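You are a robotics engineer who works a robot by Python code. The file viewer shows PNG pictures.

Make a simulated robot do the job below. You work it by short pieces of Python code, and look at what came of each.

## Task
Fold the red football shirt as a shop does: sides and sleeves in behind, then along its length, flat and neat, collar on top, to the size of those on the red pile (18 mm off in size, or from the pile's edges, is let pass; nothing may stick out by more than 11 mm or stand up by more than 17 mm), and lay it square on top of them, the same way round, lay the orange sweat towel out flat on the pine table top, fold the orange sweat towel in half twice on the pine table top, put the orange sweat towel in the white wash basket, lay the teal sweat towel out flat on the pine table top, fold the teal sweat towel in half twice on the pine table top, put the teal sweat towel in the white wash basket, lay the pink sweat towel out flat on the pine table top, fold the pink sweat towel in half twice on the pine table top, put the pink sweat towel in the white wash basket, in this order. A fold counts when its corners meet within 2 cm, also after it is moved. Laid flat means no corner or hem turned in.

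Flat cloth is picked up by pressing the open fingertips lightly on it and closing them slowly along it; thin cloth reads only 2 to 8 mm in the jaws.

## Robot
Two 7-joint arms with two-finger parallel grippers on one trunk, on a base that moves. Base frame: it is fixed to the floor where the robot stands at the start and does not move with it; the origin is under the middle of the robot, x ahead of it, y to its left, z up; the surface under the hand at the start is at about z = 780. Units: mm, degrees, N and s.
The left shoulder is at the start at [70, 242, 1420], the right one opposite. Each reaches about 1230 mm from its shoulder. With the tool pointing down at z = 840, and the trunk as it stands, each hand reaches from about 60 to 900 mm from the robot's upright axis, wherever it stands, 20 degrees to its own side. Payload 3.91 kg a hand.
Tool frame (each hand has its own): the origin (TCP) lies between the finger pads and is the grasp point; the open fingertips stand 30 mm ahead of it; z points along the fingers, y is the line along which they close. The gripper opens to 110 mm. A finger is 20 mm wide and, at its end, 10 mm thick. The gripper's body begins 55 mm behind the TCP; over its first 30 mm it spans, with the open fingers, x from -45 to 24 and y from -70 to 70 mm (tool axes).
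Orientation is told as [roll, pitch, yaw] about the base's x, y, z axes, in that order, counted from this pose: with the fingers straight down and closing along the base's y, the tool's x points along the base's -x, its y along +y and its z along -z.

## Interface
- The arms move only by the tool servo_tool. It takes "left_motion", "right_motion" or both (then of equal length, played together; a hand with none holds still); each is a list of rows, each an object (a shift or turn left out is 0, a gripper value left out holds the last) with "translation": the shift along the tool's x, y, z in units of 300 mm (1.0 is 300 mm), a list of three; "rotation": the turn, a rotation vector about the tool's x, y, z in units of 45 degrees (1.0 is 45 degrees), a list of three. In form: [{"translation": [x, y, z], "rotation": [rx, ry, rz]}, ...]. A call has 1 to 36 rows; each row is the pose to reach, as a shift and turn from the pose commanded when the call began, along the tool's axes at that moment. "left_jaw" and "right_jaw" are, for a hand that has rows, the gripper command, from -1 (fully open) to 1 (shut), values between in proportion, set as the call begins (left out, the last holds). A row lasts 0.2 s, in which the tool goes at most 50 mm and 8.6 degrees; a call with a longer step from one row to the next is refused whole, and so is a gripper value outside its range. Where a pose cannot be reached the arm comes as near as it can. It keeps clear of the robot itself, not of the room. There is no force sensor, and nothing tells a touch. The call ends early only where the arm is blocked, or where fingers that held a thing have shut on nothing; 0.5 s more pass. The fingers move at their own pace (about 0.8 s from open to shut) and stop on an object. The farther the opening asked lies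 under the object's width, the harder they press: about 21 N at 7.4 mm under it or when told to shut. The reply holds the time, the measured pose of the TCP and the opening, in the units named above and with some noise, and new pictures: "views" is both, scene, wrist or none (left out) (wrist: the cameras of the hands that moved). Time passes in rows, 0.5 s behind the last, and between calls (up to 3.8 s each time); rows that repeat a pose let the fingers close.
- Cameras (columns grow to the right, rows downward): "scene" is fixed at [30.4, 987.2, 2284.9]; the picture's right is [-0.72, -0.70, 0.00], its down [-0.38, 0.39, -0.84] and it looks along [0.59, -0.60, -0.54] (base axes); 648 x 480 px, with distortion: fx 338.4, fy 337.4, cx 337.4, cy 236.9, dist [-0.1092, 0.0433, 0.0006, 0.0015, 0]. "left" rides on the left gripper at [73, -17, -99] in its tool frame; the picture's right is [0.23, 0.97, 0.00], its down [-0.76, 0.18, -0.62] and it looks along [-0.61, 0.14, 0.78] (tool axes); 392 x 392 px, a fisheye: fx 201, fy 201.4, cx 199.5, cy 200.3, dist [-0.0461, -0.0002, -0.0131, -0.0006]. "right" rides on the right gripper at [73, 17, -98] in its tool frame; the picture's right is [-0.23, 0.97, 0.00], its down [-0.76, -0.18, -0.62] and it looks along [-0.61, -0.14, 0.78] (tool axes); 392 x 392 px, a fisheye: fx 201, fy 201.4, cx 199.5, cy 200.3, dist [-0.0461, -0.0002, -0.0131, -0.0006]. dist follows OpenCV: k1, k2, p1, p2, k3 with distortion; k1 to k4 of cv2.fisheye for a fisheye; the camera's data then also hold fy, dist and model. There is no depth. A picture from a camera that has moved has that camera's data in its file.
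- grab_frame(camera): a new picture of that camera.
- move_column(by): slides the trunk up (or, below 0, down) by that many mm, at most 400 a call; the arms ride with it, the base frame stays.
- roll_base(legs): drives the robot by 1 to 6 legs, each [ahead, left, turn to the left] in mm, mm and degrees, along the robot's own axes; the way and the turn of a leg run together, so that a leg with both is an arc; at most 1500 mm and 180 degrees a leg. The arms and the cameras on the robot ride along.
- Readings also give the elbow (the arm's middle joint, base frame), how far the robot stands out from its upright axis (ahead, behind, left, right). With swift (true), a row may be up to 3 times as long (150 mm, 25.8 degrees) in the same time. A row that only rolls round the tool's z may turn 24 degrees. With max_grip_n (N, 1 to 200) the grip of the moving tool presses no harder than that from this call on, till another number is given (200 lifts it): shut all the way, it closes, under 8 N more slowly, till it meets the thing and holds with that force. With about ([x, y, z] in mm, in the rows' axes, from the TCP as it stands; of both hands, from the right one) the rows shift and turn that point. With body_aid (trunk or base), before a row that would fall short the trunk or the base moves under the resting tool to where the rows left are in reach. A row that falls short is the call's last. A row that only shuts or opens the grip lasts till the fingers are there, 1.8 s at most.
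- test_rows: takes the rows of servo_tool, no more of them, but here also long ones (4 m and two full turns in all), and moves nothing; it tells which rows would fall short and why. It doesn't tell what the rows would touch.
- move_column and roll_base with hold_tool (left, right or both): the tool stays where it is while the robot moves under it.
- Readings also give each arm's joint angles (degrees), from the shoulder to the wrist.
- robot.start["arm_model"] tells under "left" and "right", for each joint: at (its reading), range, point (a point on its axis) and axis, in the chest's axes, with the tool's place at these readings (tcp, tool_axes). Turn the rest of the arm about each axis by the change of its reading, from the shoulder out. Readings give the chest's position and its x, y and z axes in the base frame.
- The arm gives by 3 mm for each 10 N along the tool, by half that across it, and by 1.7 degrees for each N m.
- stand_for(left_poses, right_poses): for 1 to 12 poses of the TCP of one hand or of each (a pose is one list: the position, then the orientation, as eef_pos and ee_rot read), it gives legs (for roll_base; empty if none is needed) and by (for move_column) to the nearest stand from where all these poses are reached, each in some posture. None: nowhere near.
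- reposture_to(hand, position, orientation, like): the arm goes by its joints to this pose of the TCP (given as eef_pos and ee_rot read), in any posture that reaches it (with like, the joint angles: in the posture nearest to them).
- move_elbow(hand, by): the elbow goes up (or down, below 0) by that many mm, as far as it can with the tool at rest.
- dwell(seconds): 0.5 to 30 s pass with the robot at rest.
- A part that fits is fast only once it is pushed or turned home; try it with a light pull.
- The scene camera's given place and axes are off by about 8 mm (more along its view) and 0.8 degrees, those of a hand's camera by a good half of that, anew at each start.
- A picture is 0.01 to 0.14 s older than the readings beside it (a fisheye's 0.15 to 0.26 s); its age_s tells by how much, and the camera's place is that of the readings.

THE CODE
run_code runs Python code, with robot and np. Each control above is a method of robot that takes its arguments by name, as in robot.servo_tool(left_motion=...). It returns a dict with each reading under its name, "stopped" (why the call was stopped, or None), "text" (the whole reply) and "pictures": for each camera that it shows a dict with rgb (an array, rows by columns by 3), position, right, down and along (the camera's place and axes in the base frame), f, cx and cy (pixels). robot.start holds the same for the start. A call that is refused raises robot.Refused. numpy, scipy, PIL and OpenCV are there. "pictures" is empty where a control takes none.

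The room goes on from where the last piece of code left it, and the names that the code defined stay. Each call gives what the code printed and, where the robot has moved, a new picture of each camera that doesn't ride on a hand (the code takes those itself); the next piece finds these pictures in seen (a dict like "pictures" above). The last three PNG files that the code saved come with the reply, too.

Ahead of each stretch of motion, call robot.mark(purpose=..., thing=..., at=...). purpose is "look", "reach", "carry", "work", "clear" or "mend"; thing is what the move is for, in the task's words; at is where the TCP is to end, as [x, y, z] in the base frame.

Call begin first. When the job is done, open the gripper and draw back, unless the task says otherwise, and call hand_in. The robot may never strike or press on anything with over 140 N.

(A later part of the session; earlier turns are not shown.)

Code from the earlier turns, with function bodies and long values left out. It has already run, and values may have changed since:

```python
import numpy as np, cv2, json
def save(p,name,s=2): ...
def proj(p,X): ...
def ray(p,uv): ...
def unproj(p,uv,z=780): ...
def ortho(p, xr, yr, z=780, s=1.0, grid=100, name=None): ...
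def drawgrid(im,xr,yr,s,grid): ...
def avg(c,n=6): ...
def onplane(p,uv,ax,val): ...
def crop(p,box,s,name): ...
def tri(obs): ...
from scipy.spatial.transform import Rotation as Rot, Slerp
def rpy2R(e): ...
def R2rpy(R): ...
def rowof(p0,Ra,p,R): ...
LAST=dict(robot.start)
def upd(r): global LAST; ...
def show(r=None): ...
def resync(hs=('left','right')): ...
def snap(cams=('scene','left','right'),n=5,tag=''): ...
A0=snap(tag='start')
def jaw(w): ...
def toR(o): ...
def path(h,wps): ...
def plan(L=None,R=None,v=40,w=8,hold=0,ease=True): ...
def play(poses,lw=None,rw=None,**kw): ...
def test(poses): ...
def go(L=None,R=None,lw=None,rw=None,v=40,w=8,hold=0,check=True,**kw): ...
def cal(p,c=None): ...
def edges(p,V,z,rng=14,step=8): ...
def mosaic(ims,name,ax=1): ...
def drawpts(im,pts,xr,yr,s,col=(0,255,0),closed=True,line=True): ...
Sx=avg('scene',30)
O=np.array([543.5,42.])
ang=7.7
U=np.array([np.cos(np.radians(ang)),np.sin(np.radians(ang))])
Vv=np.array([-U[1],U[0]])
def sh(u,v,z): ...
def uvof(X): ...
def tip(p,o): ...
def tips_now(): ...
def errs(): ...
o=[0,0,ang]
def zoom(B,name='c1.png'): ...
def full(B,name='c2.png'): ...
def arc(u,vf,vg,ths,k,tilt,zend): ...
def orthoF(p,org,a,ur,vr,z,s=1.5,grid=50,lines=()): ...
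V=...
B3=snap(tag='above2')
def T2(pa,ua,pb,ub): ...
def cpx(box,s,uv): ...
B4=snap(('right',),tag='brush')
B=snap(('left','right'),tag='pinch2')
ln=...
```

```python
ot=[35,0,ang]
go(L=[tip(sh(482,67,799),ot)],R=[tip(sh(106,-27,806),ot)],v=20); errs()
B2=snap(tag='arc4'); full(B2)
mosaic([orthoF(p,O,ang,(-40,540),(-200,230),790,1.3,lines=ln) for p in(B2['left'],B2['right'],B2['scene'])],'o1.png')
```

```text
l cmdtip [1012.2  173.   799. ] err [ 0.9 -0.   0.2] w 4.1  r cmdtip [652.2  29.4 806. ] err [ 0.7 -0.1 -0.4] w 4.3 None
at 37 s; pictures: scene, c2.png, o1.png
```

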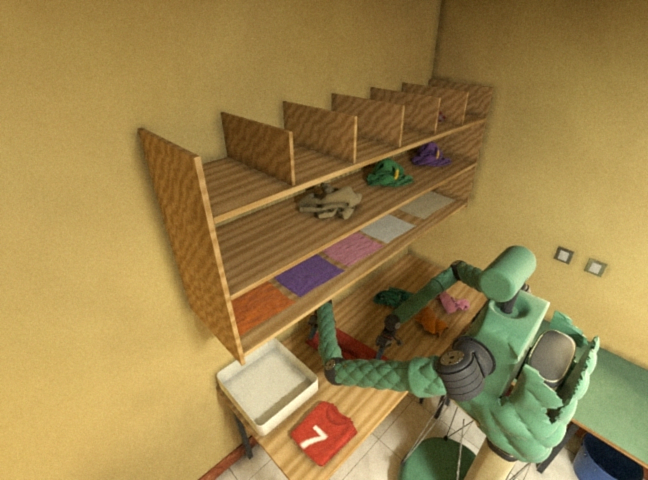

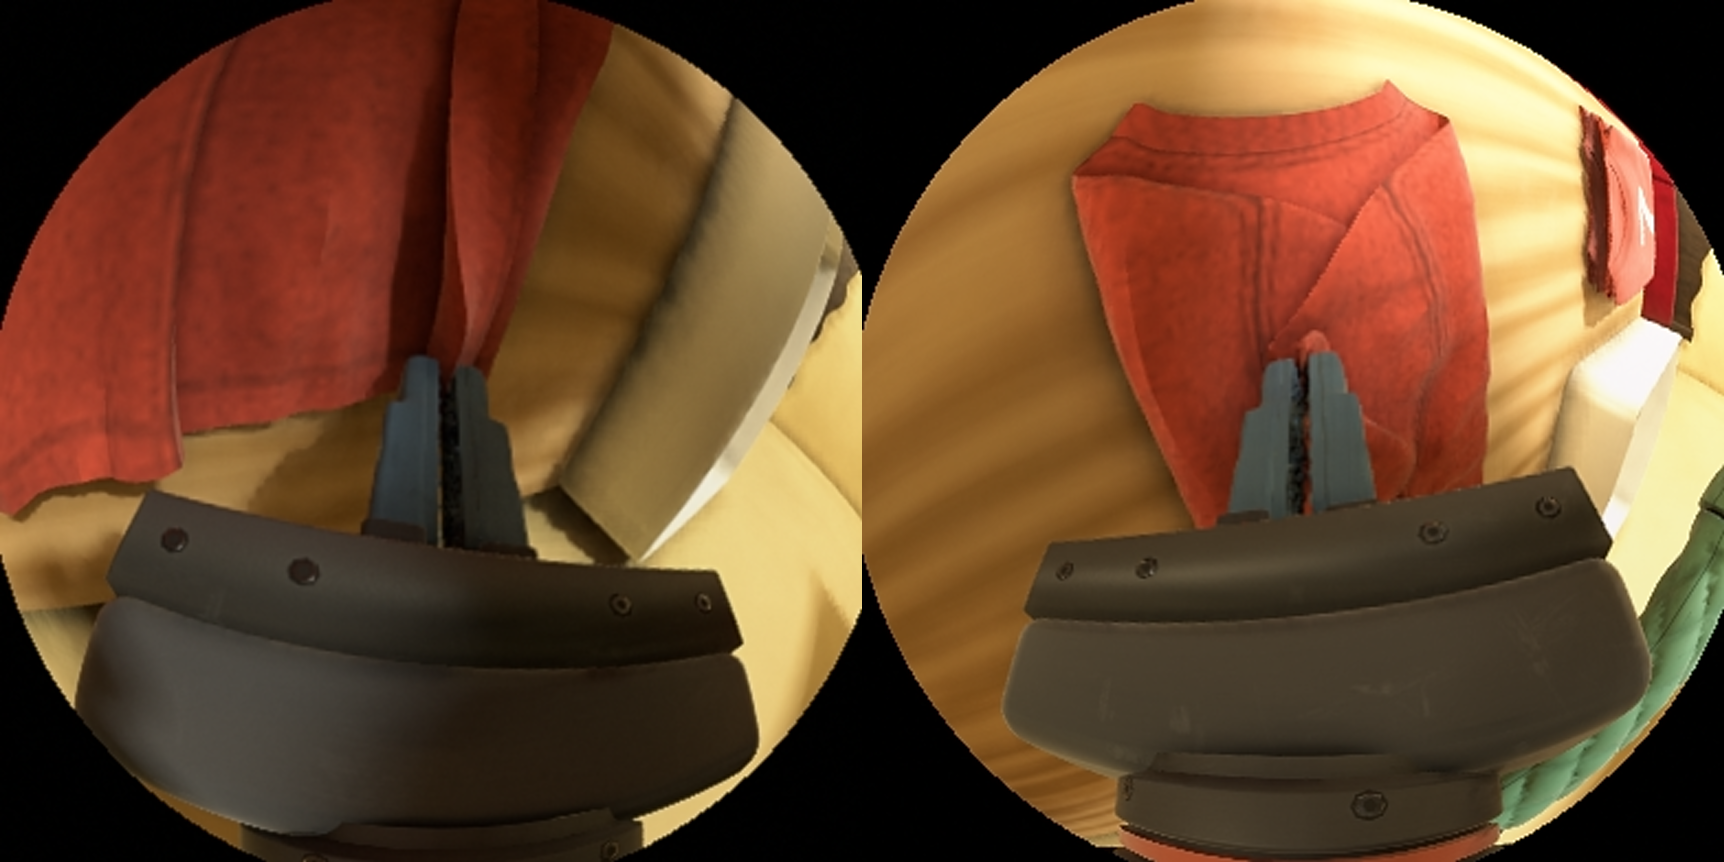

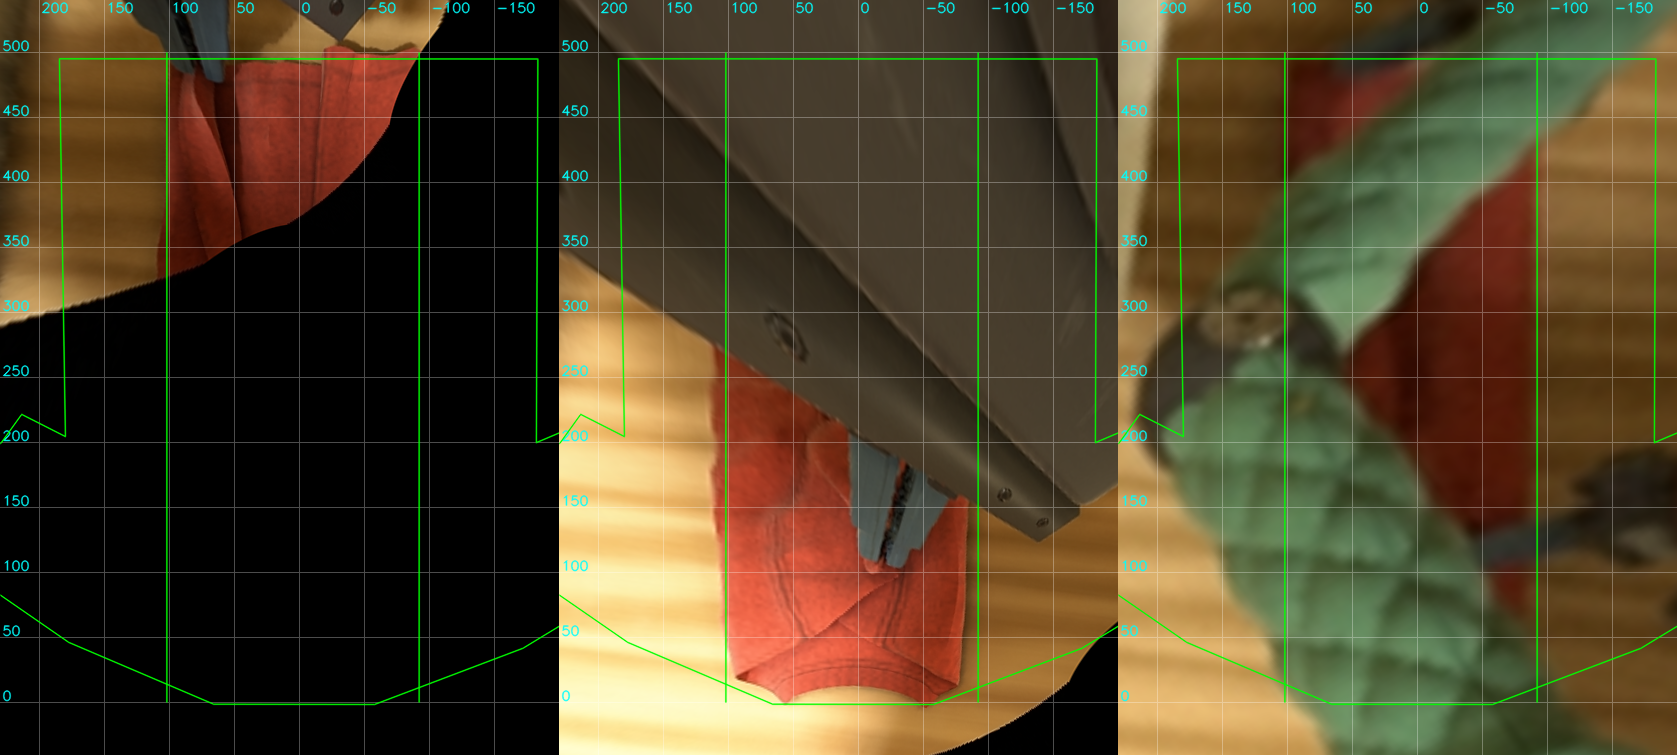

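```python
robot.mark(purpose='clear',thing='red football shirt',at=sh(470,0,880).tolist())
play(plan(L=[tip(sh(482,65,798),ot)],R=[tip(sh(108,-29,805),ot)]),lw=26,rw=26); errs()
B=snap(('left','right'),tag='open2'); zoom(B)
go(L=[tip(sh(482,45,798),[20,0,ang]),tip(sh(482,20,799),[8,0,ang]),tip(sh(478,5,825),o),tip(sh(465,10,880),o)],
   R=[tip(sh(112,-48,803),[20,0,ang]),tip(sh(118,-72,802),[8,0,ang]),tip(sh(125,-85,830),o),tip(sh(170,-75,900),o)],v=28); errs()
B2=snap(tag='rel2'); full(B2)
mosaic([orthoF(p,O,ang,(-40,540),(-200,230),788,1.3,lines=ln) for p in(B2['left'],B2['right'],B2['scene'])],'o1.png')
```

```text
l cmdtip [1012.4  171.   798. ] err [ 1.  -0.5 -0.6] w 25.9  r cmdtip [654.4  27.7 805. ] err [ 1.1 -0.2 -0.6] w 26.2 None
l cmdtip [1003.   114.2  880. ] err [ 0.9  0.4 -0.9] w 25.9  r cmdtip [722.   -9.5 900. ] err [ 1.5  0.4 -0.6] w 26.2 None
at 40 s; pictures: scene, c1.png, c2.png, o1.png
```

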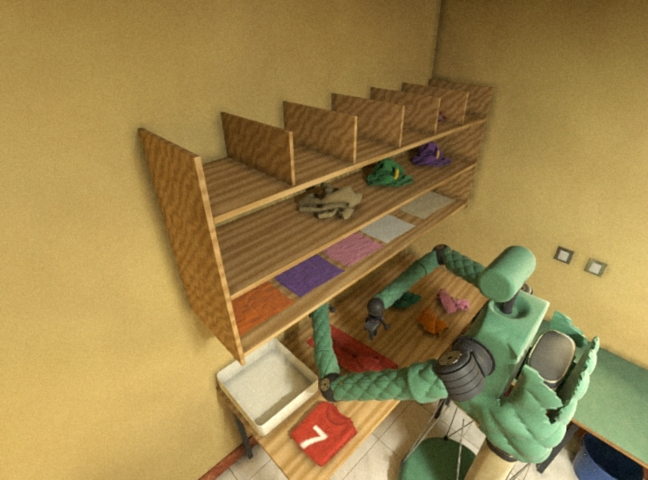

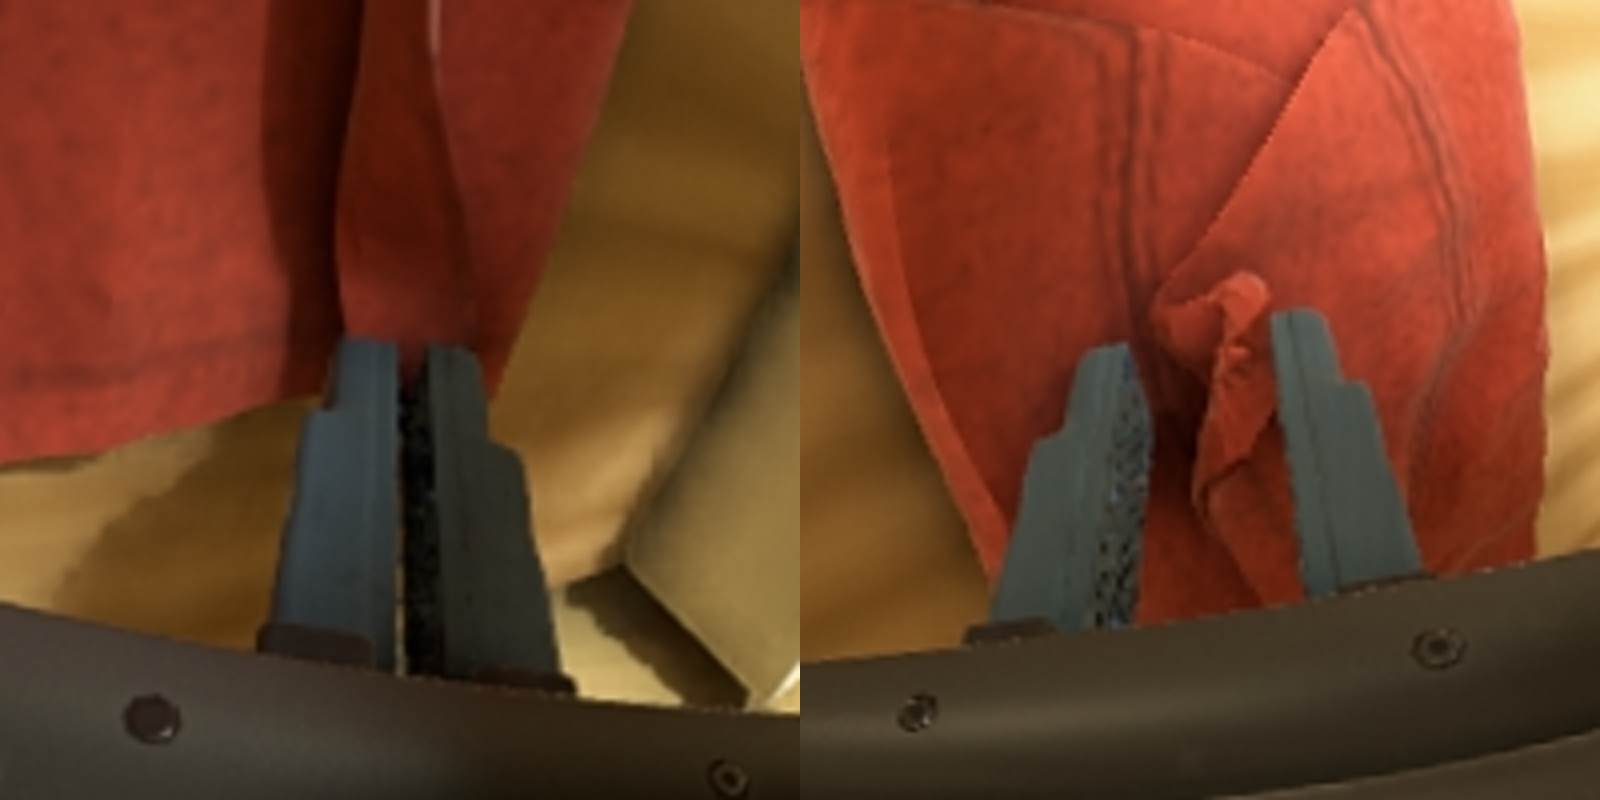

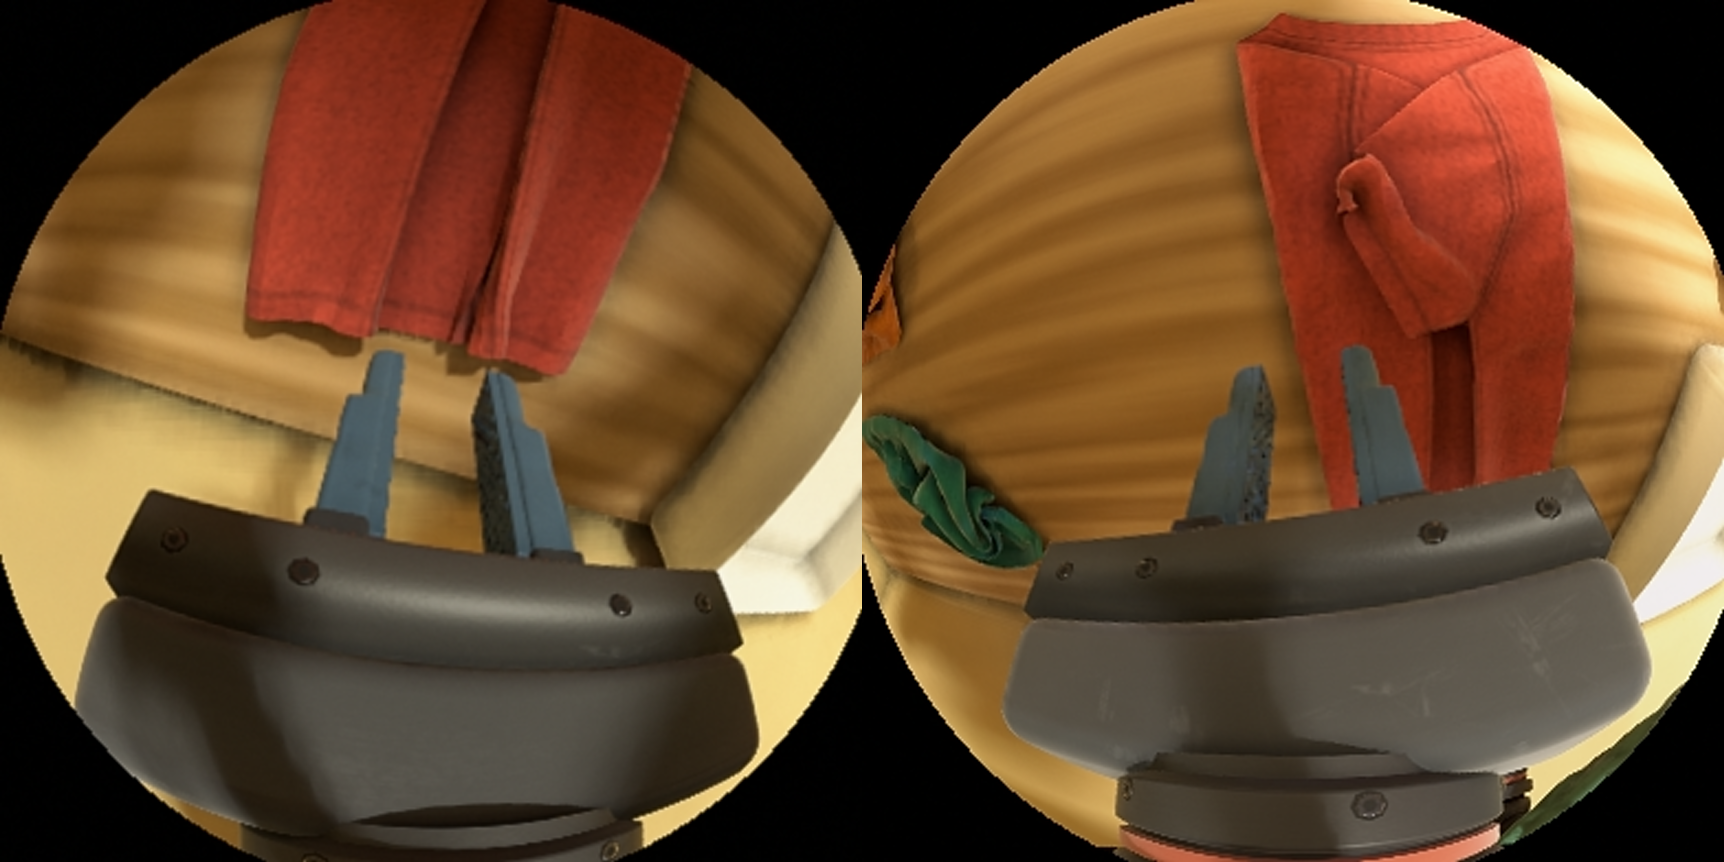

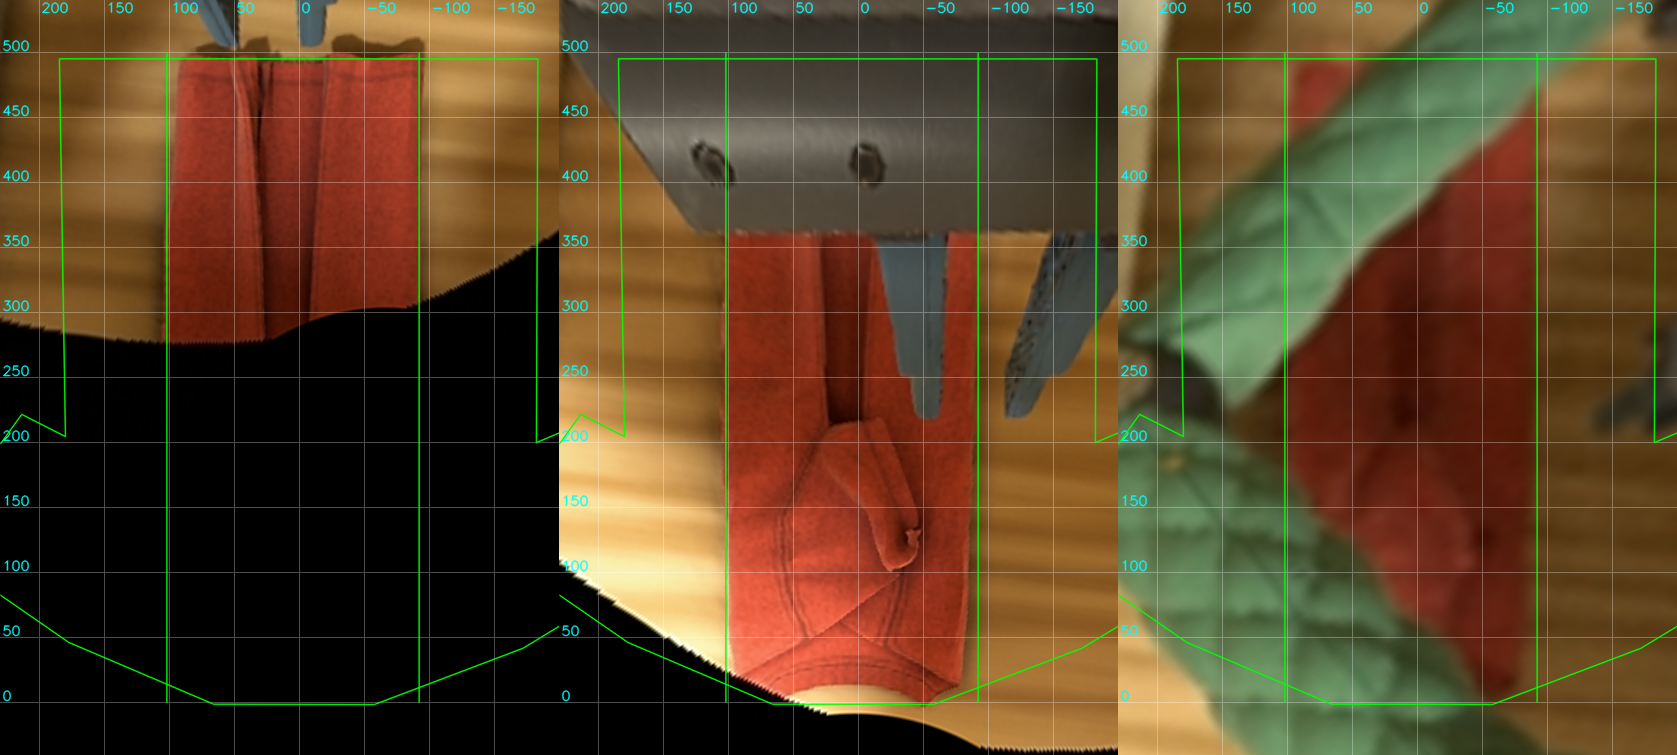

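```python
resync()
robot.mark(purpose='work',thing='red football shirt',at=sh(120,-60,824).tolist())
go(R=[tip(sh(125,5,845),o),tip(sh(110,32,808),o),tip(sh(111,22,795),o),tip(sh(116,-20,793),o),tip(sh(122,-58,792.5),o),tip(sh(125,-72,812),o),tip(sh(190,-80,890),o)],v=28); errs()
B4=snap(('right','scene'),tag='brush2'); crop(B4['right'],(140,0,340,200),5,'c1.png')
mosaic([orthoF(p,O,ang,(-40,360),(-130,160),790,2,lines=ln) for p in(B2['right'],B4['right'])],'o1.png')
xr,yr=(460,720),(340,630)
mosaic([np.concatenate([ortho(cal(p),xr,yr,z,1.9,grid=50) for p in(Sx,A0['left'],B3['right'])],1) for z in(795,808)],'o2.png',0)
```

```text
l cmdtip [1003.8  114.7  879.1] err [-0.2 -0.2  0.2] w 25.9  r cmdtip [742.5 -11.8 890. ] err [-0.7 -0.3  0.3] w 26.2 None
at 44 s; pictures: scene, c1.png, o1.png, o2.png
```

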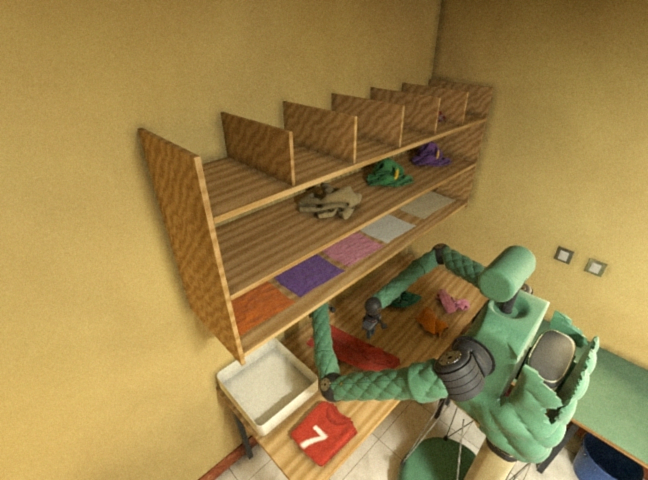

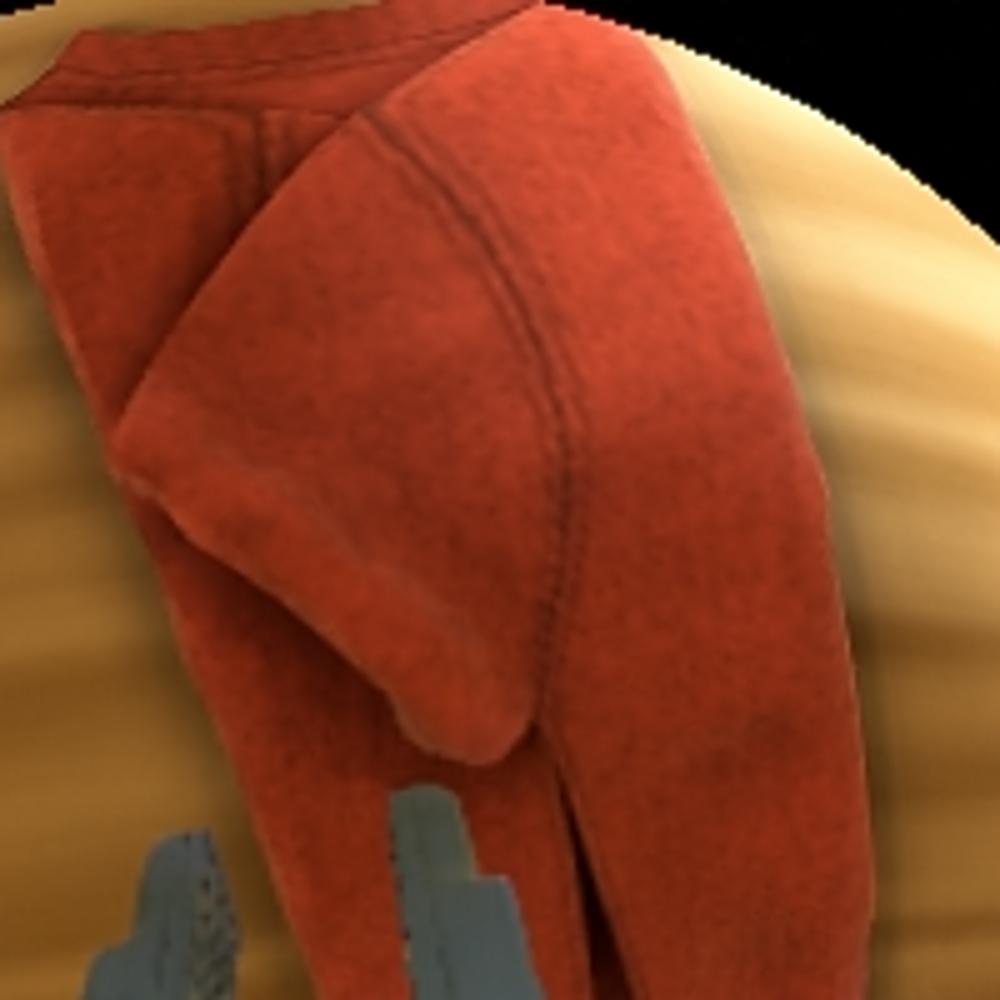

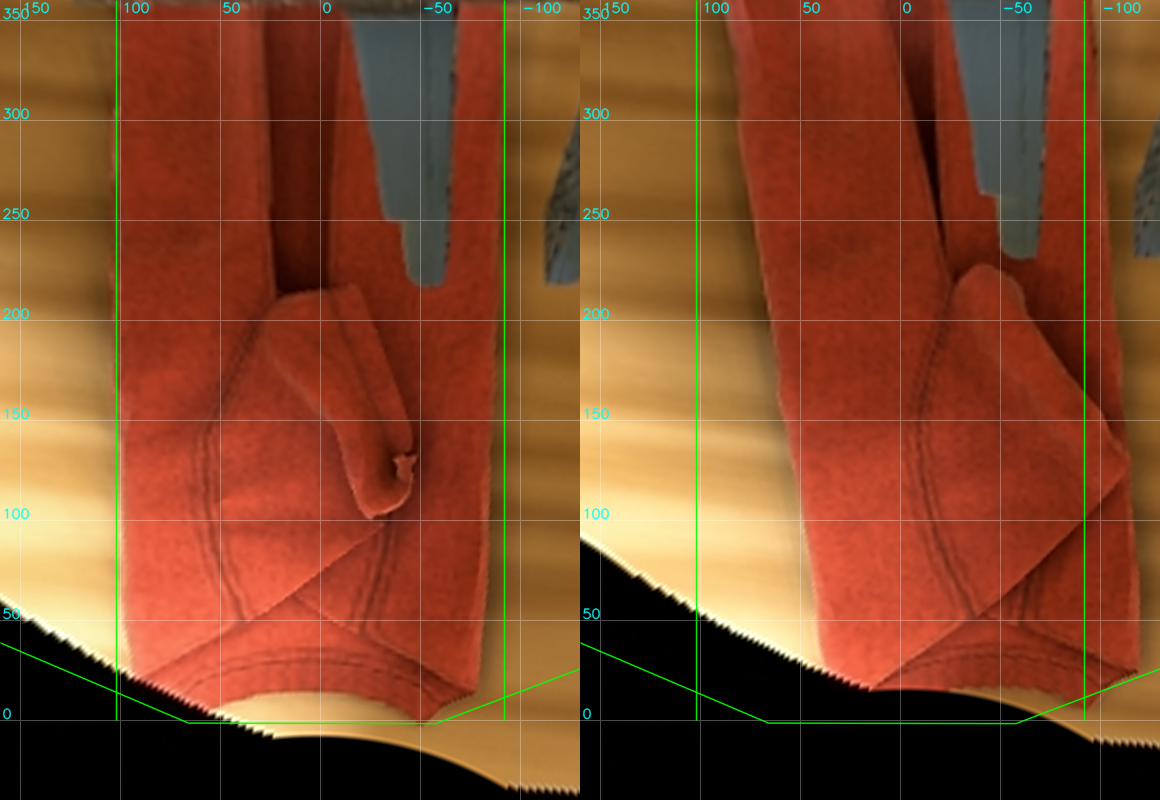

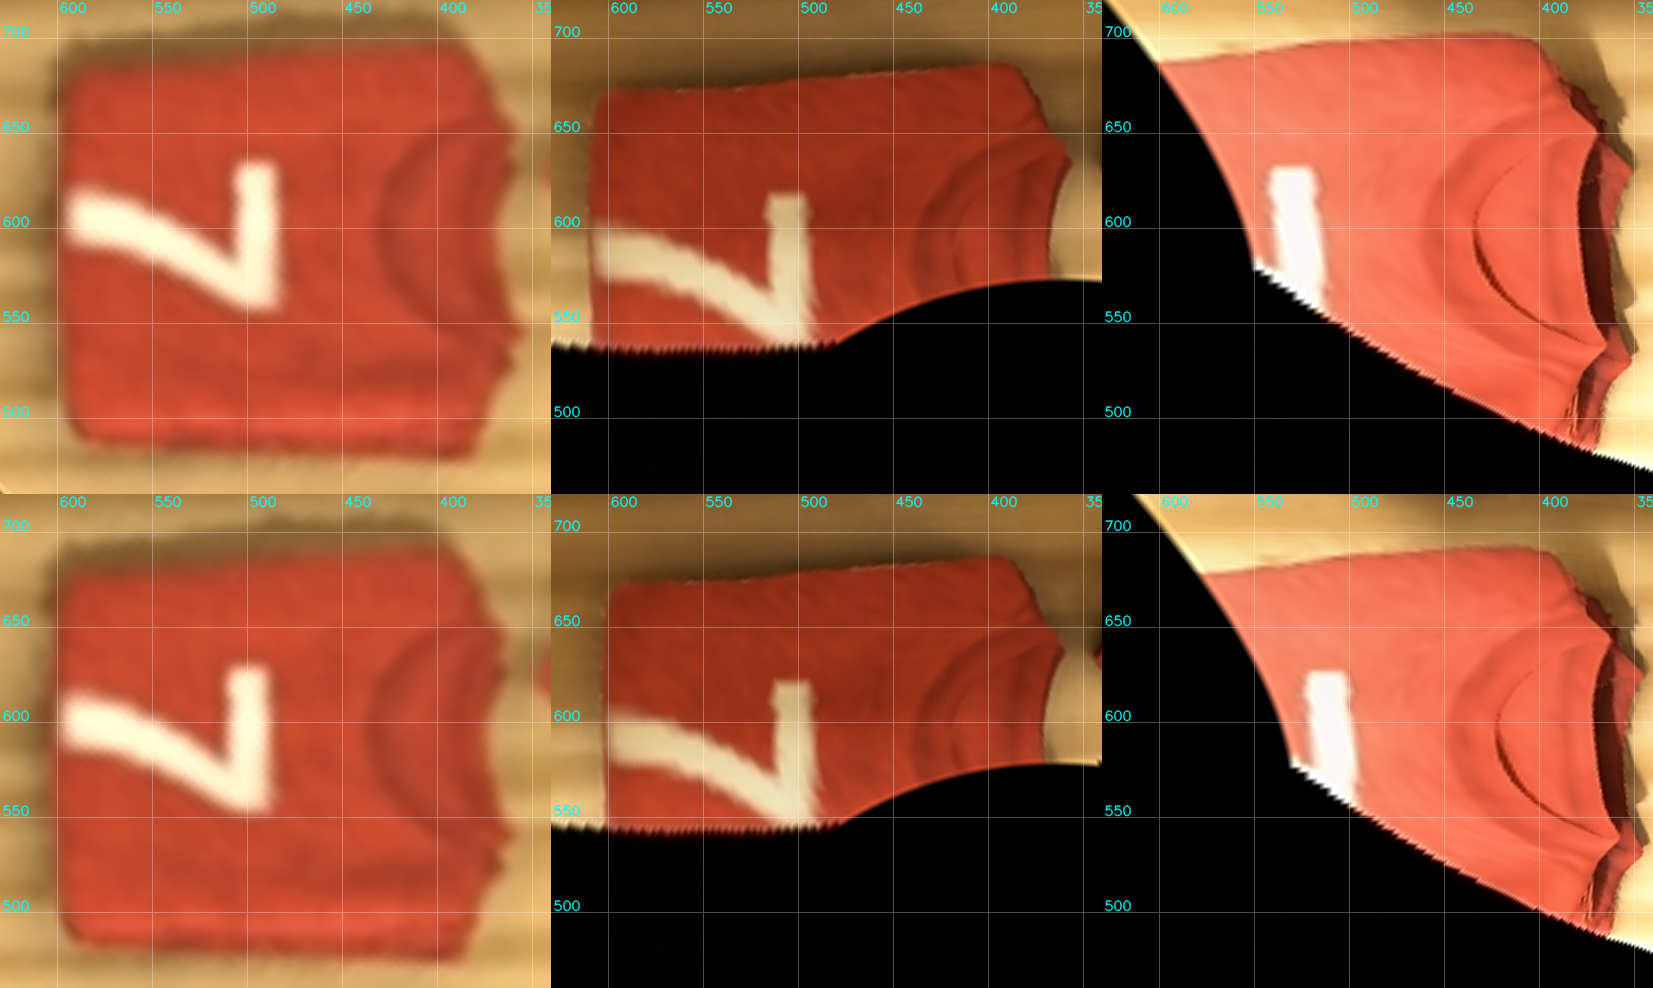

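```python
B5=snap(tag='after_brush2',n=8)
O1=np.array(sh(8,-38,0)[:2]); ang1=13.6
l1=[[[0,-90],[500,-90]],[[0,100],[500,100]]]
mosaic([orthoF(p,O1,ang1,(-40,540),(-170,170),789,1.6,lines=l1) for p in(B5['left'],B5['right'],B5['scene'])],'o1.png'); full(B5)
```

```text
at 44 s; pictures: o1.png, c2.png
```

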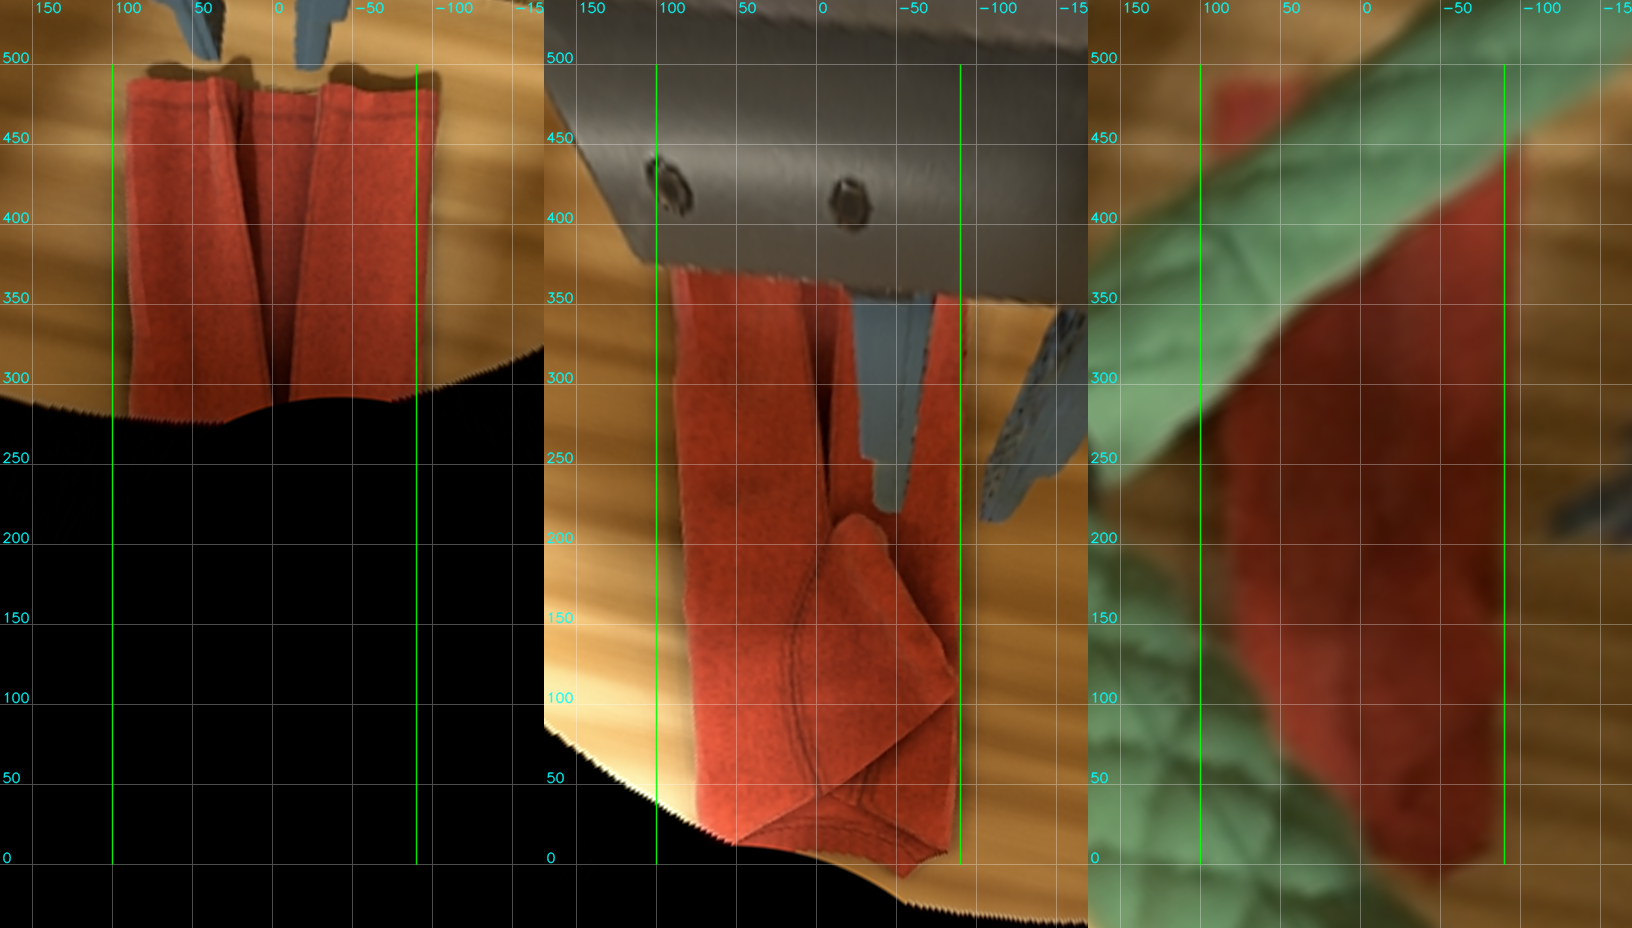

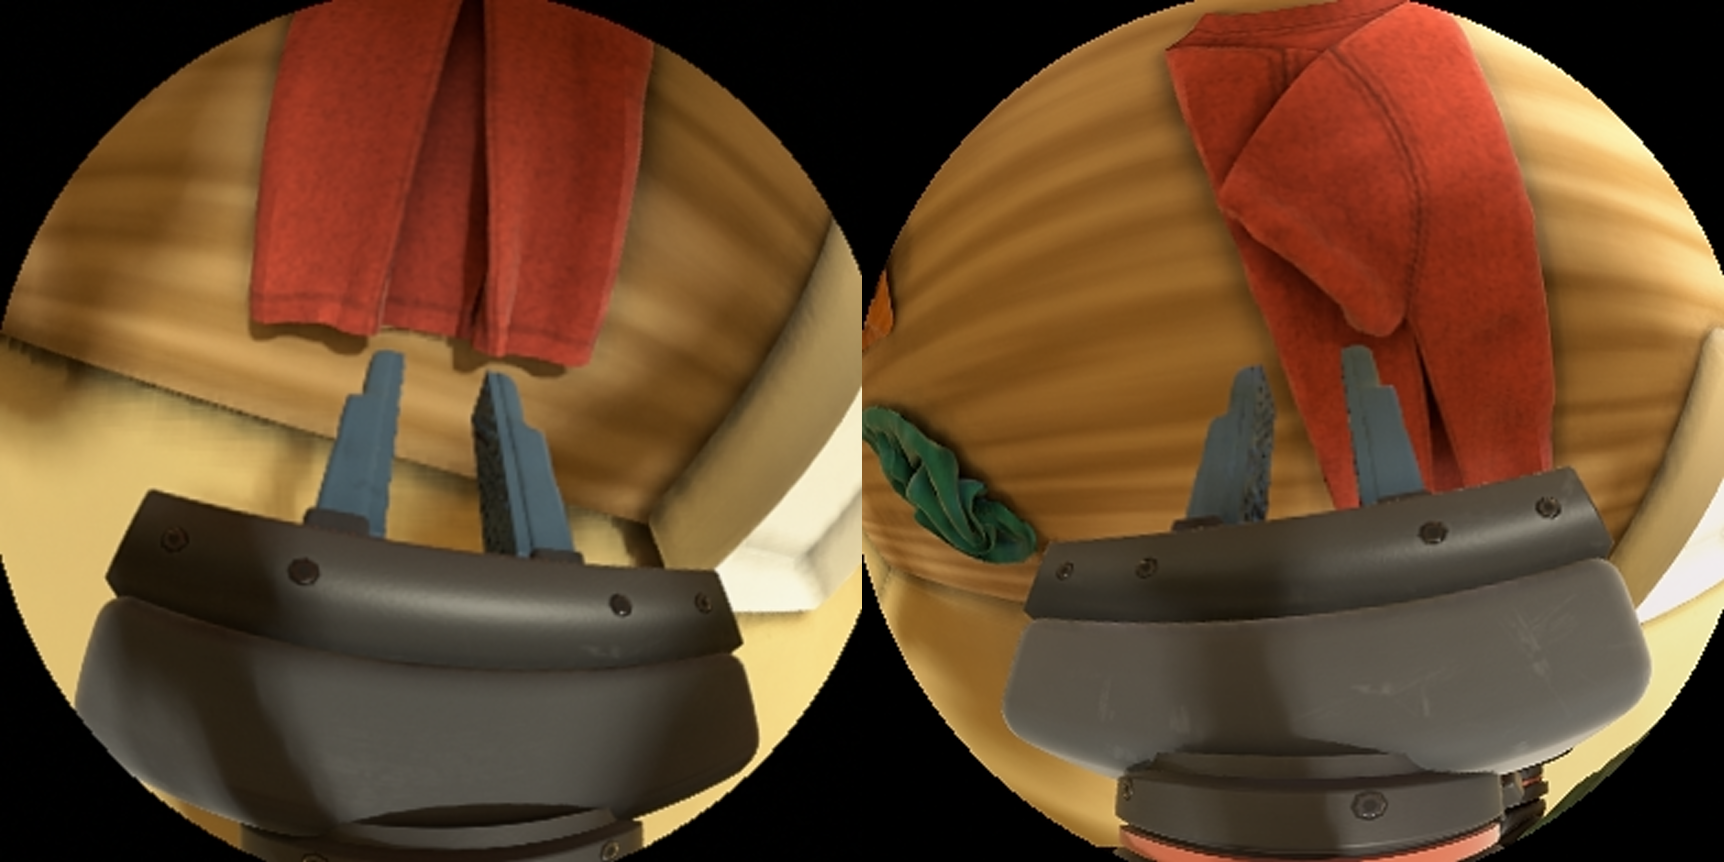

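```python
def setframe(org,a):
    global O,ang,U,Vv
    O=np.array(org,float); ang=a; U=np.array([np.cos(np.radians(a)),np.sin(np.radians(a))]); Vv=np.array([-U[1],U[0]])
def ori(yaw,*leans):
    """fingers down, turned by yaw; each lean=(direction in deg, angle): wrist displaced that way"""
    R=rpy2R([0,0,yaw])
    for d,a in leans:
        R=Rot.from_rotvec(np.array([-np.sin(np.radians(d)),np.cos(np.radians(d)),0])*a,degrees=True).as_matrix()@R
    return R
setframe(O1,ang1); resync()
oL=ori(ang-90,(ang+90,15)); oR=ori(ang+90,(ang-90,15))
robot.mark(purpose='mend',thing='red football shirt',at=sh(132,70,822).tolist())
go(L=[tip(sh(200,70,860),ori(ang-70,(ang+90,12))),tip(sh(132,18,815),oL)],R=[tip(sh(130,-90,850),ori(ang+70,(ang-90,12))),tip(sh(115,-79,812),oR)],lw=95,rw=110); errs(); show()
B=snap(tag='pin0'); full(B)
mosaic([orthoF(p,O,ang,(-40,400),(-170,170),790,1.8,lines=l1) for p in(B['left'],B['right'])],'o1.png')
```

```text
l cmdtip [680.6  53.9 815. ] err [ 0.6 -0.4 -0.5] w 94.8  r cmdtip [686.9 -44.3 812. ] err [ 0.7 -0.1 -0.5] w 109.9 None
left [679.4, 61.1, 843.5] [0.0, -15.3, -76.4] w 94.8 cmd [678.8  61.5 844. ] [  0.  -15.  -76.4] elb [434.0, 555.0, 985.0] q [32.2, 38.6, -61.5, 119.8, 48.9, -83.0, -10.1]
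right [689.4, -52.0, 840.5] [-0.1, -15.0, 103.7] w 109.9 cmd [688.7 -51.9 841. ] [  0.  -15.  103.6] elb [612.0, -551.0, 1231.0] q [76.2, 38.4, -112.2, 115.6, 70.8, -53.9, -22.2]
t 47.0 stopped None base [115.9, -3.4, 0.0] chest [125.2, -0.3, 1349.6]
at 47 s; pictures: scene, c2.png, o1.png
```

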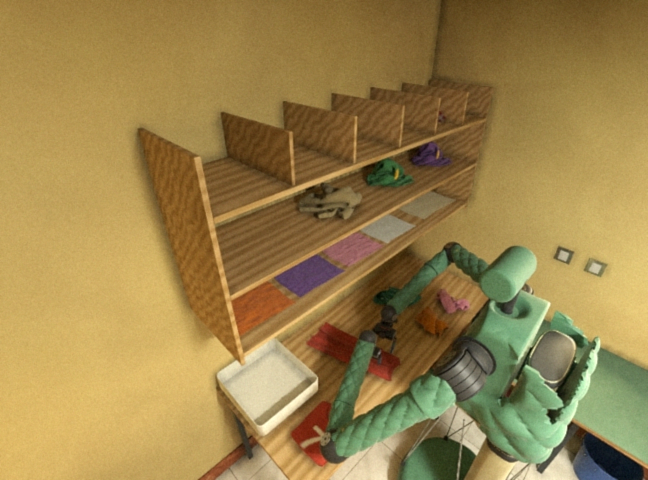

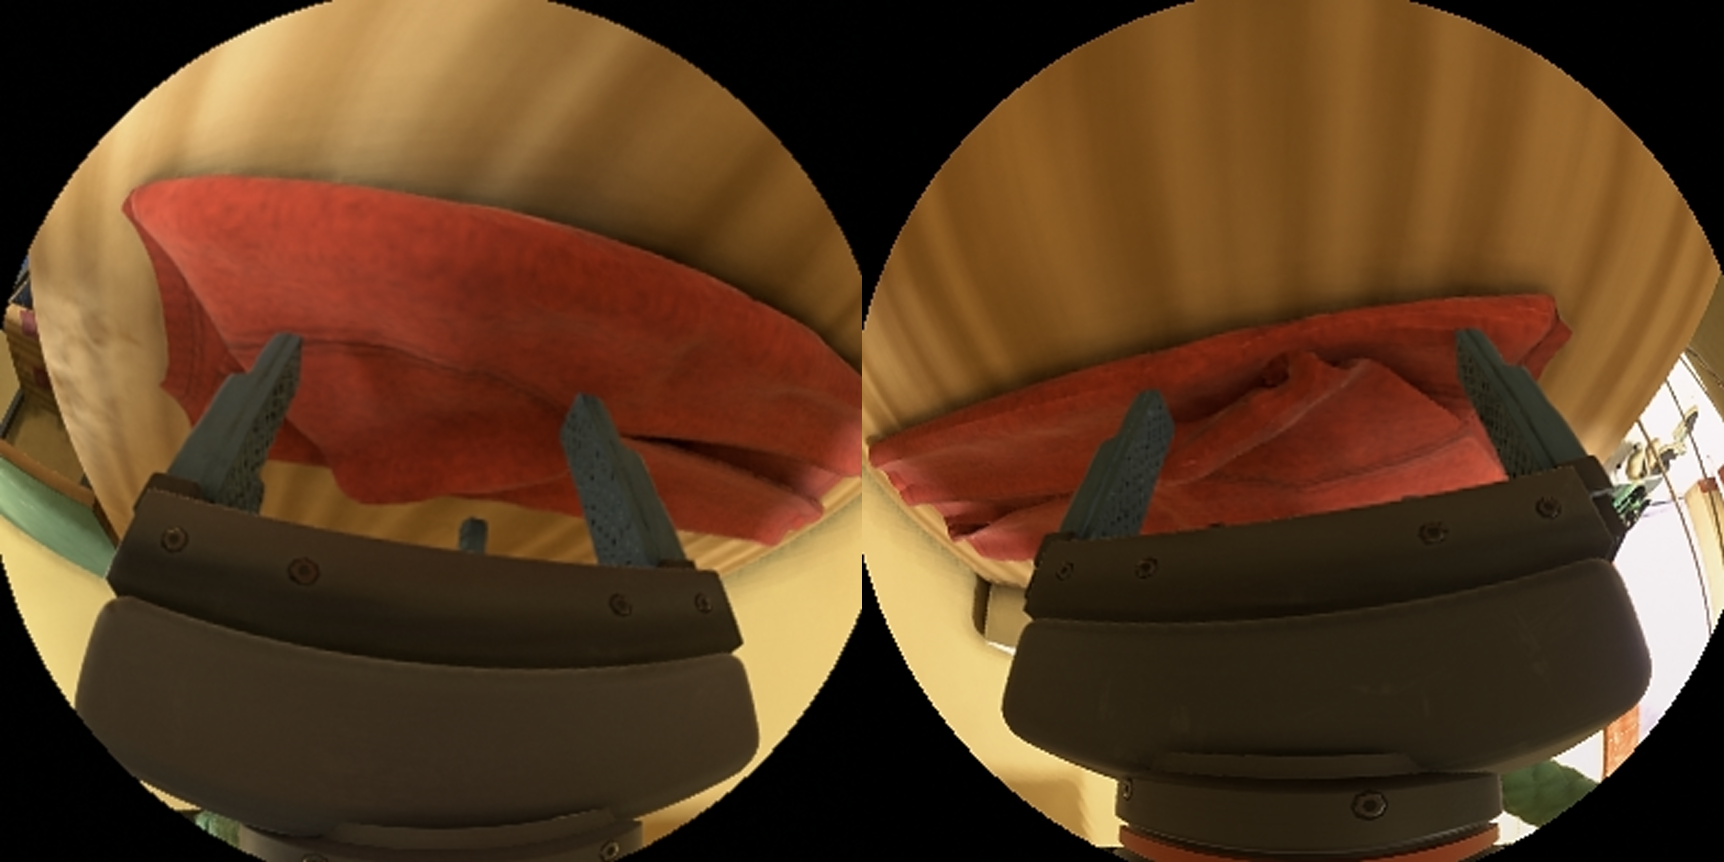

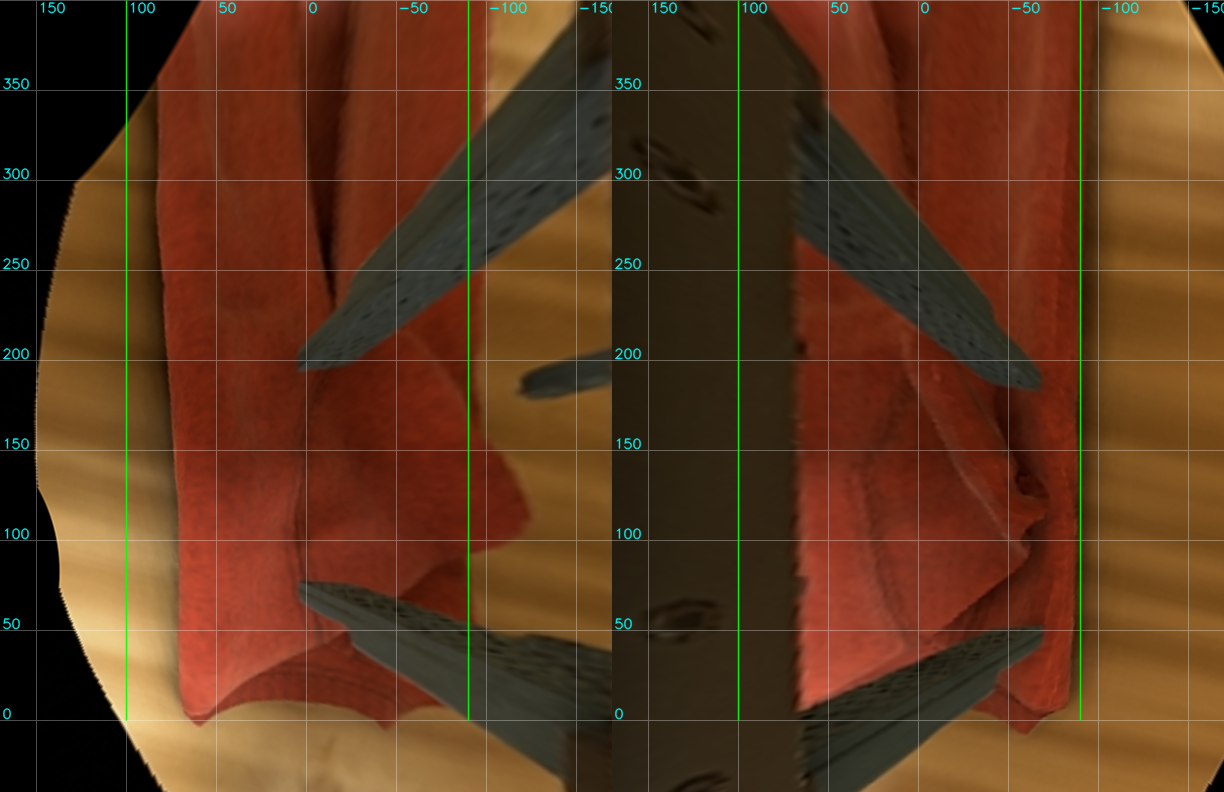

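```python
go(L=[tip(sh(132,16,792.5),oL)],R=[tip(sh(115,-78,785),oR)],v=20); errs()
go(L=[tip(sh(132,41,792.5),oL)],v=8); errs()
B=snap(tag='pin1'); full(B)
mosaic([orthoF(p,O,ang,(-40,400),(-170,170),790,1.8,lines=l1) for p in(B['left'],B['right'])],'o1.png')
```

```text
l cmdtip [681.1  52.  792.5] err [-0.  -0.6  0.1] w 94.8  r cmdtip [686.6 -43.4 785. ] err [ 0.6 -0.1  0.9] w 109.9 None
l cmdtip [675.2  76.3 792.5] err [-0.2 -0.2 -0.4] w 94.8  r cmdtip [686.6 -43.4 785. ] err [0.8 0.  0.6] w 109.9 None
at 49 s; pictures: scene, c2.png, o1.png
```

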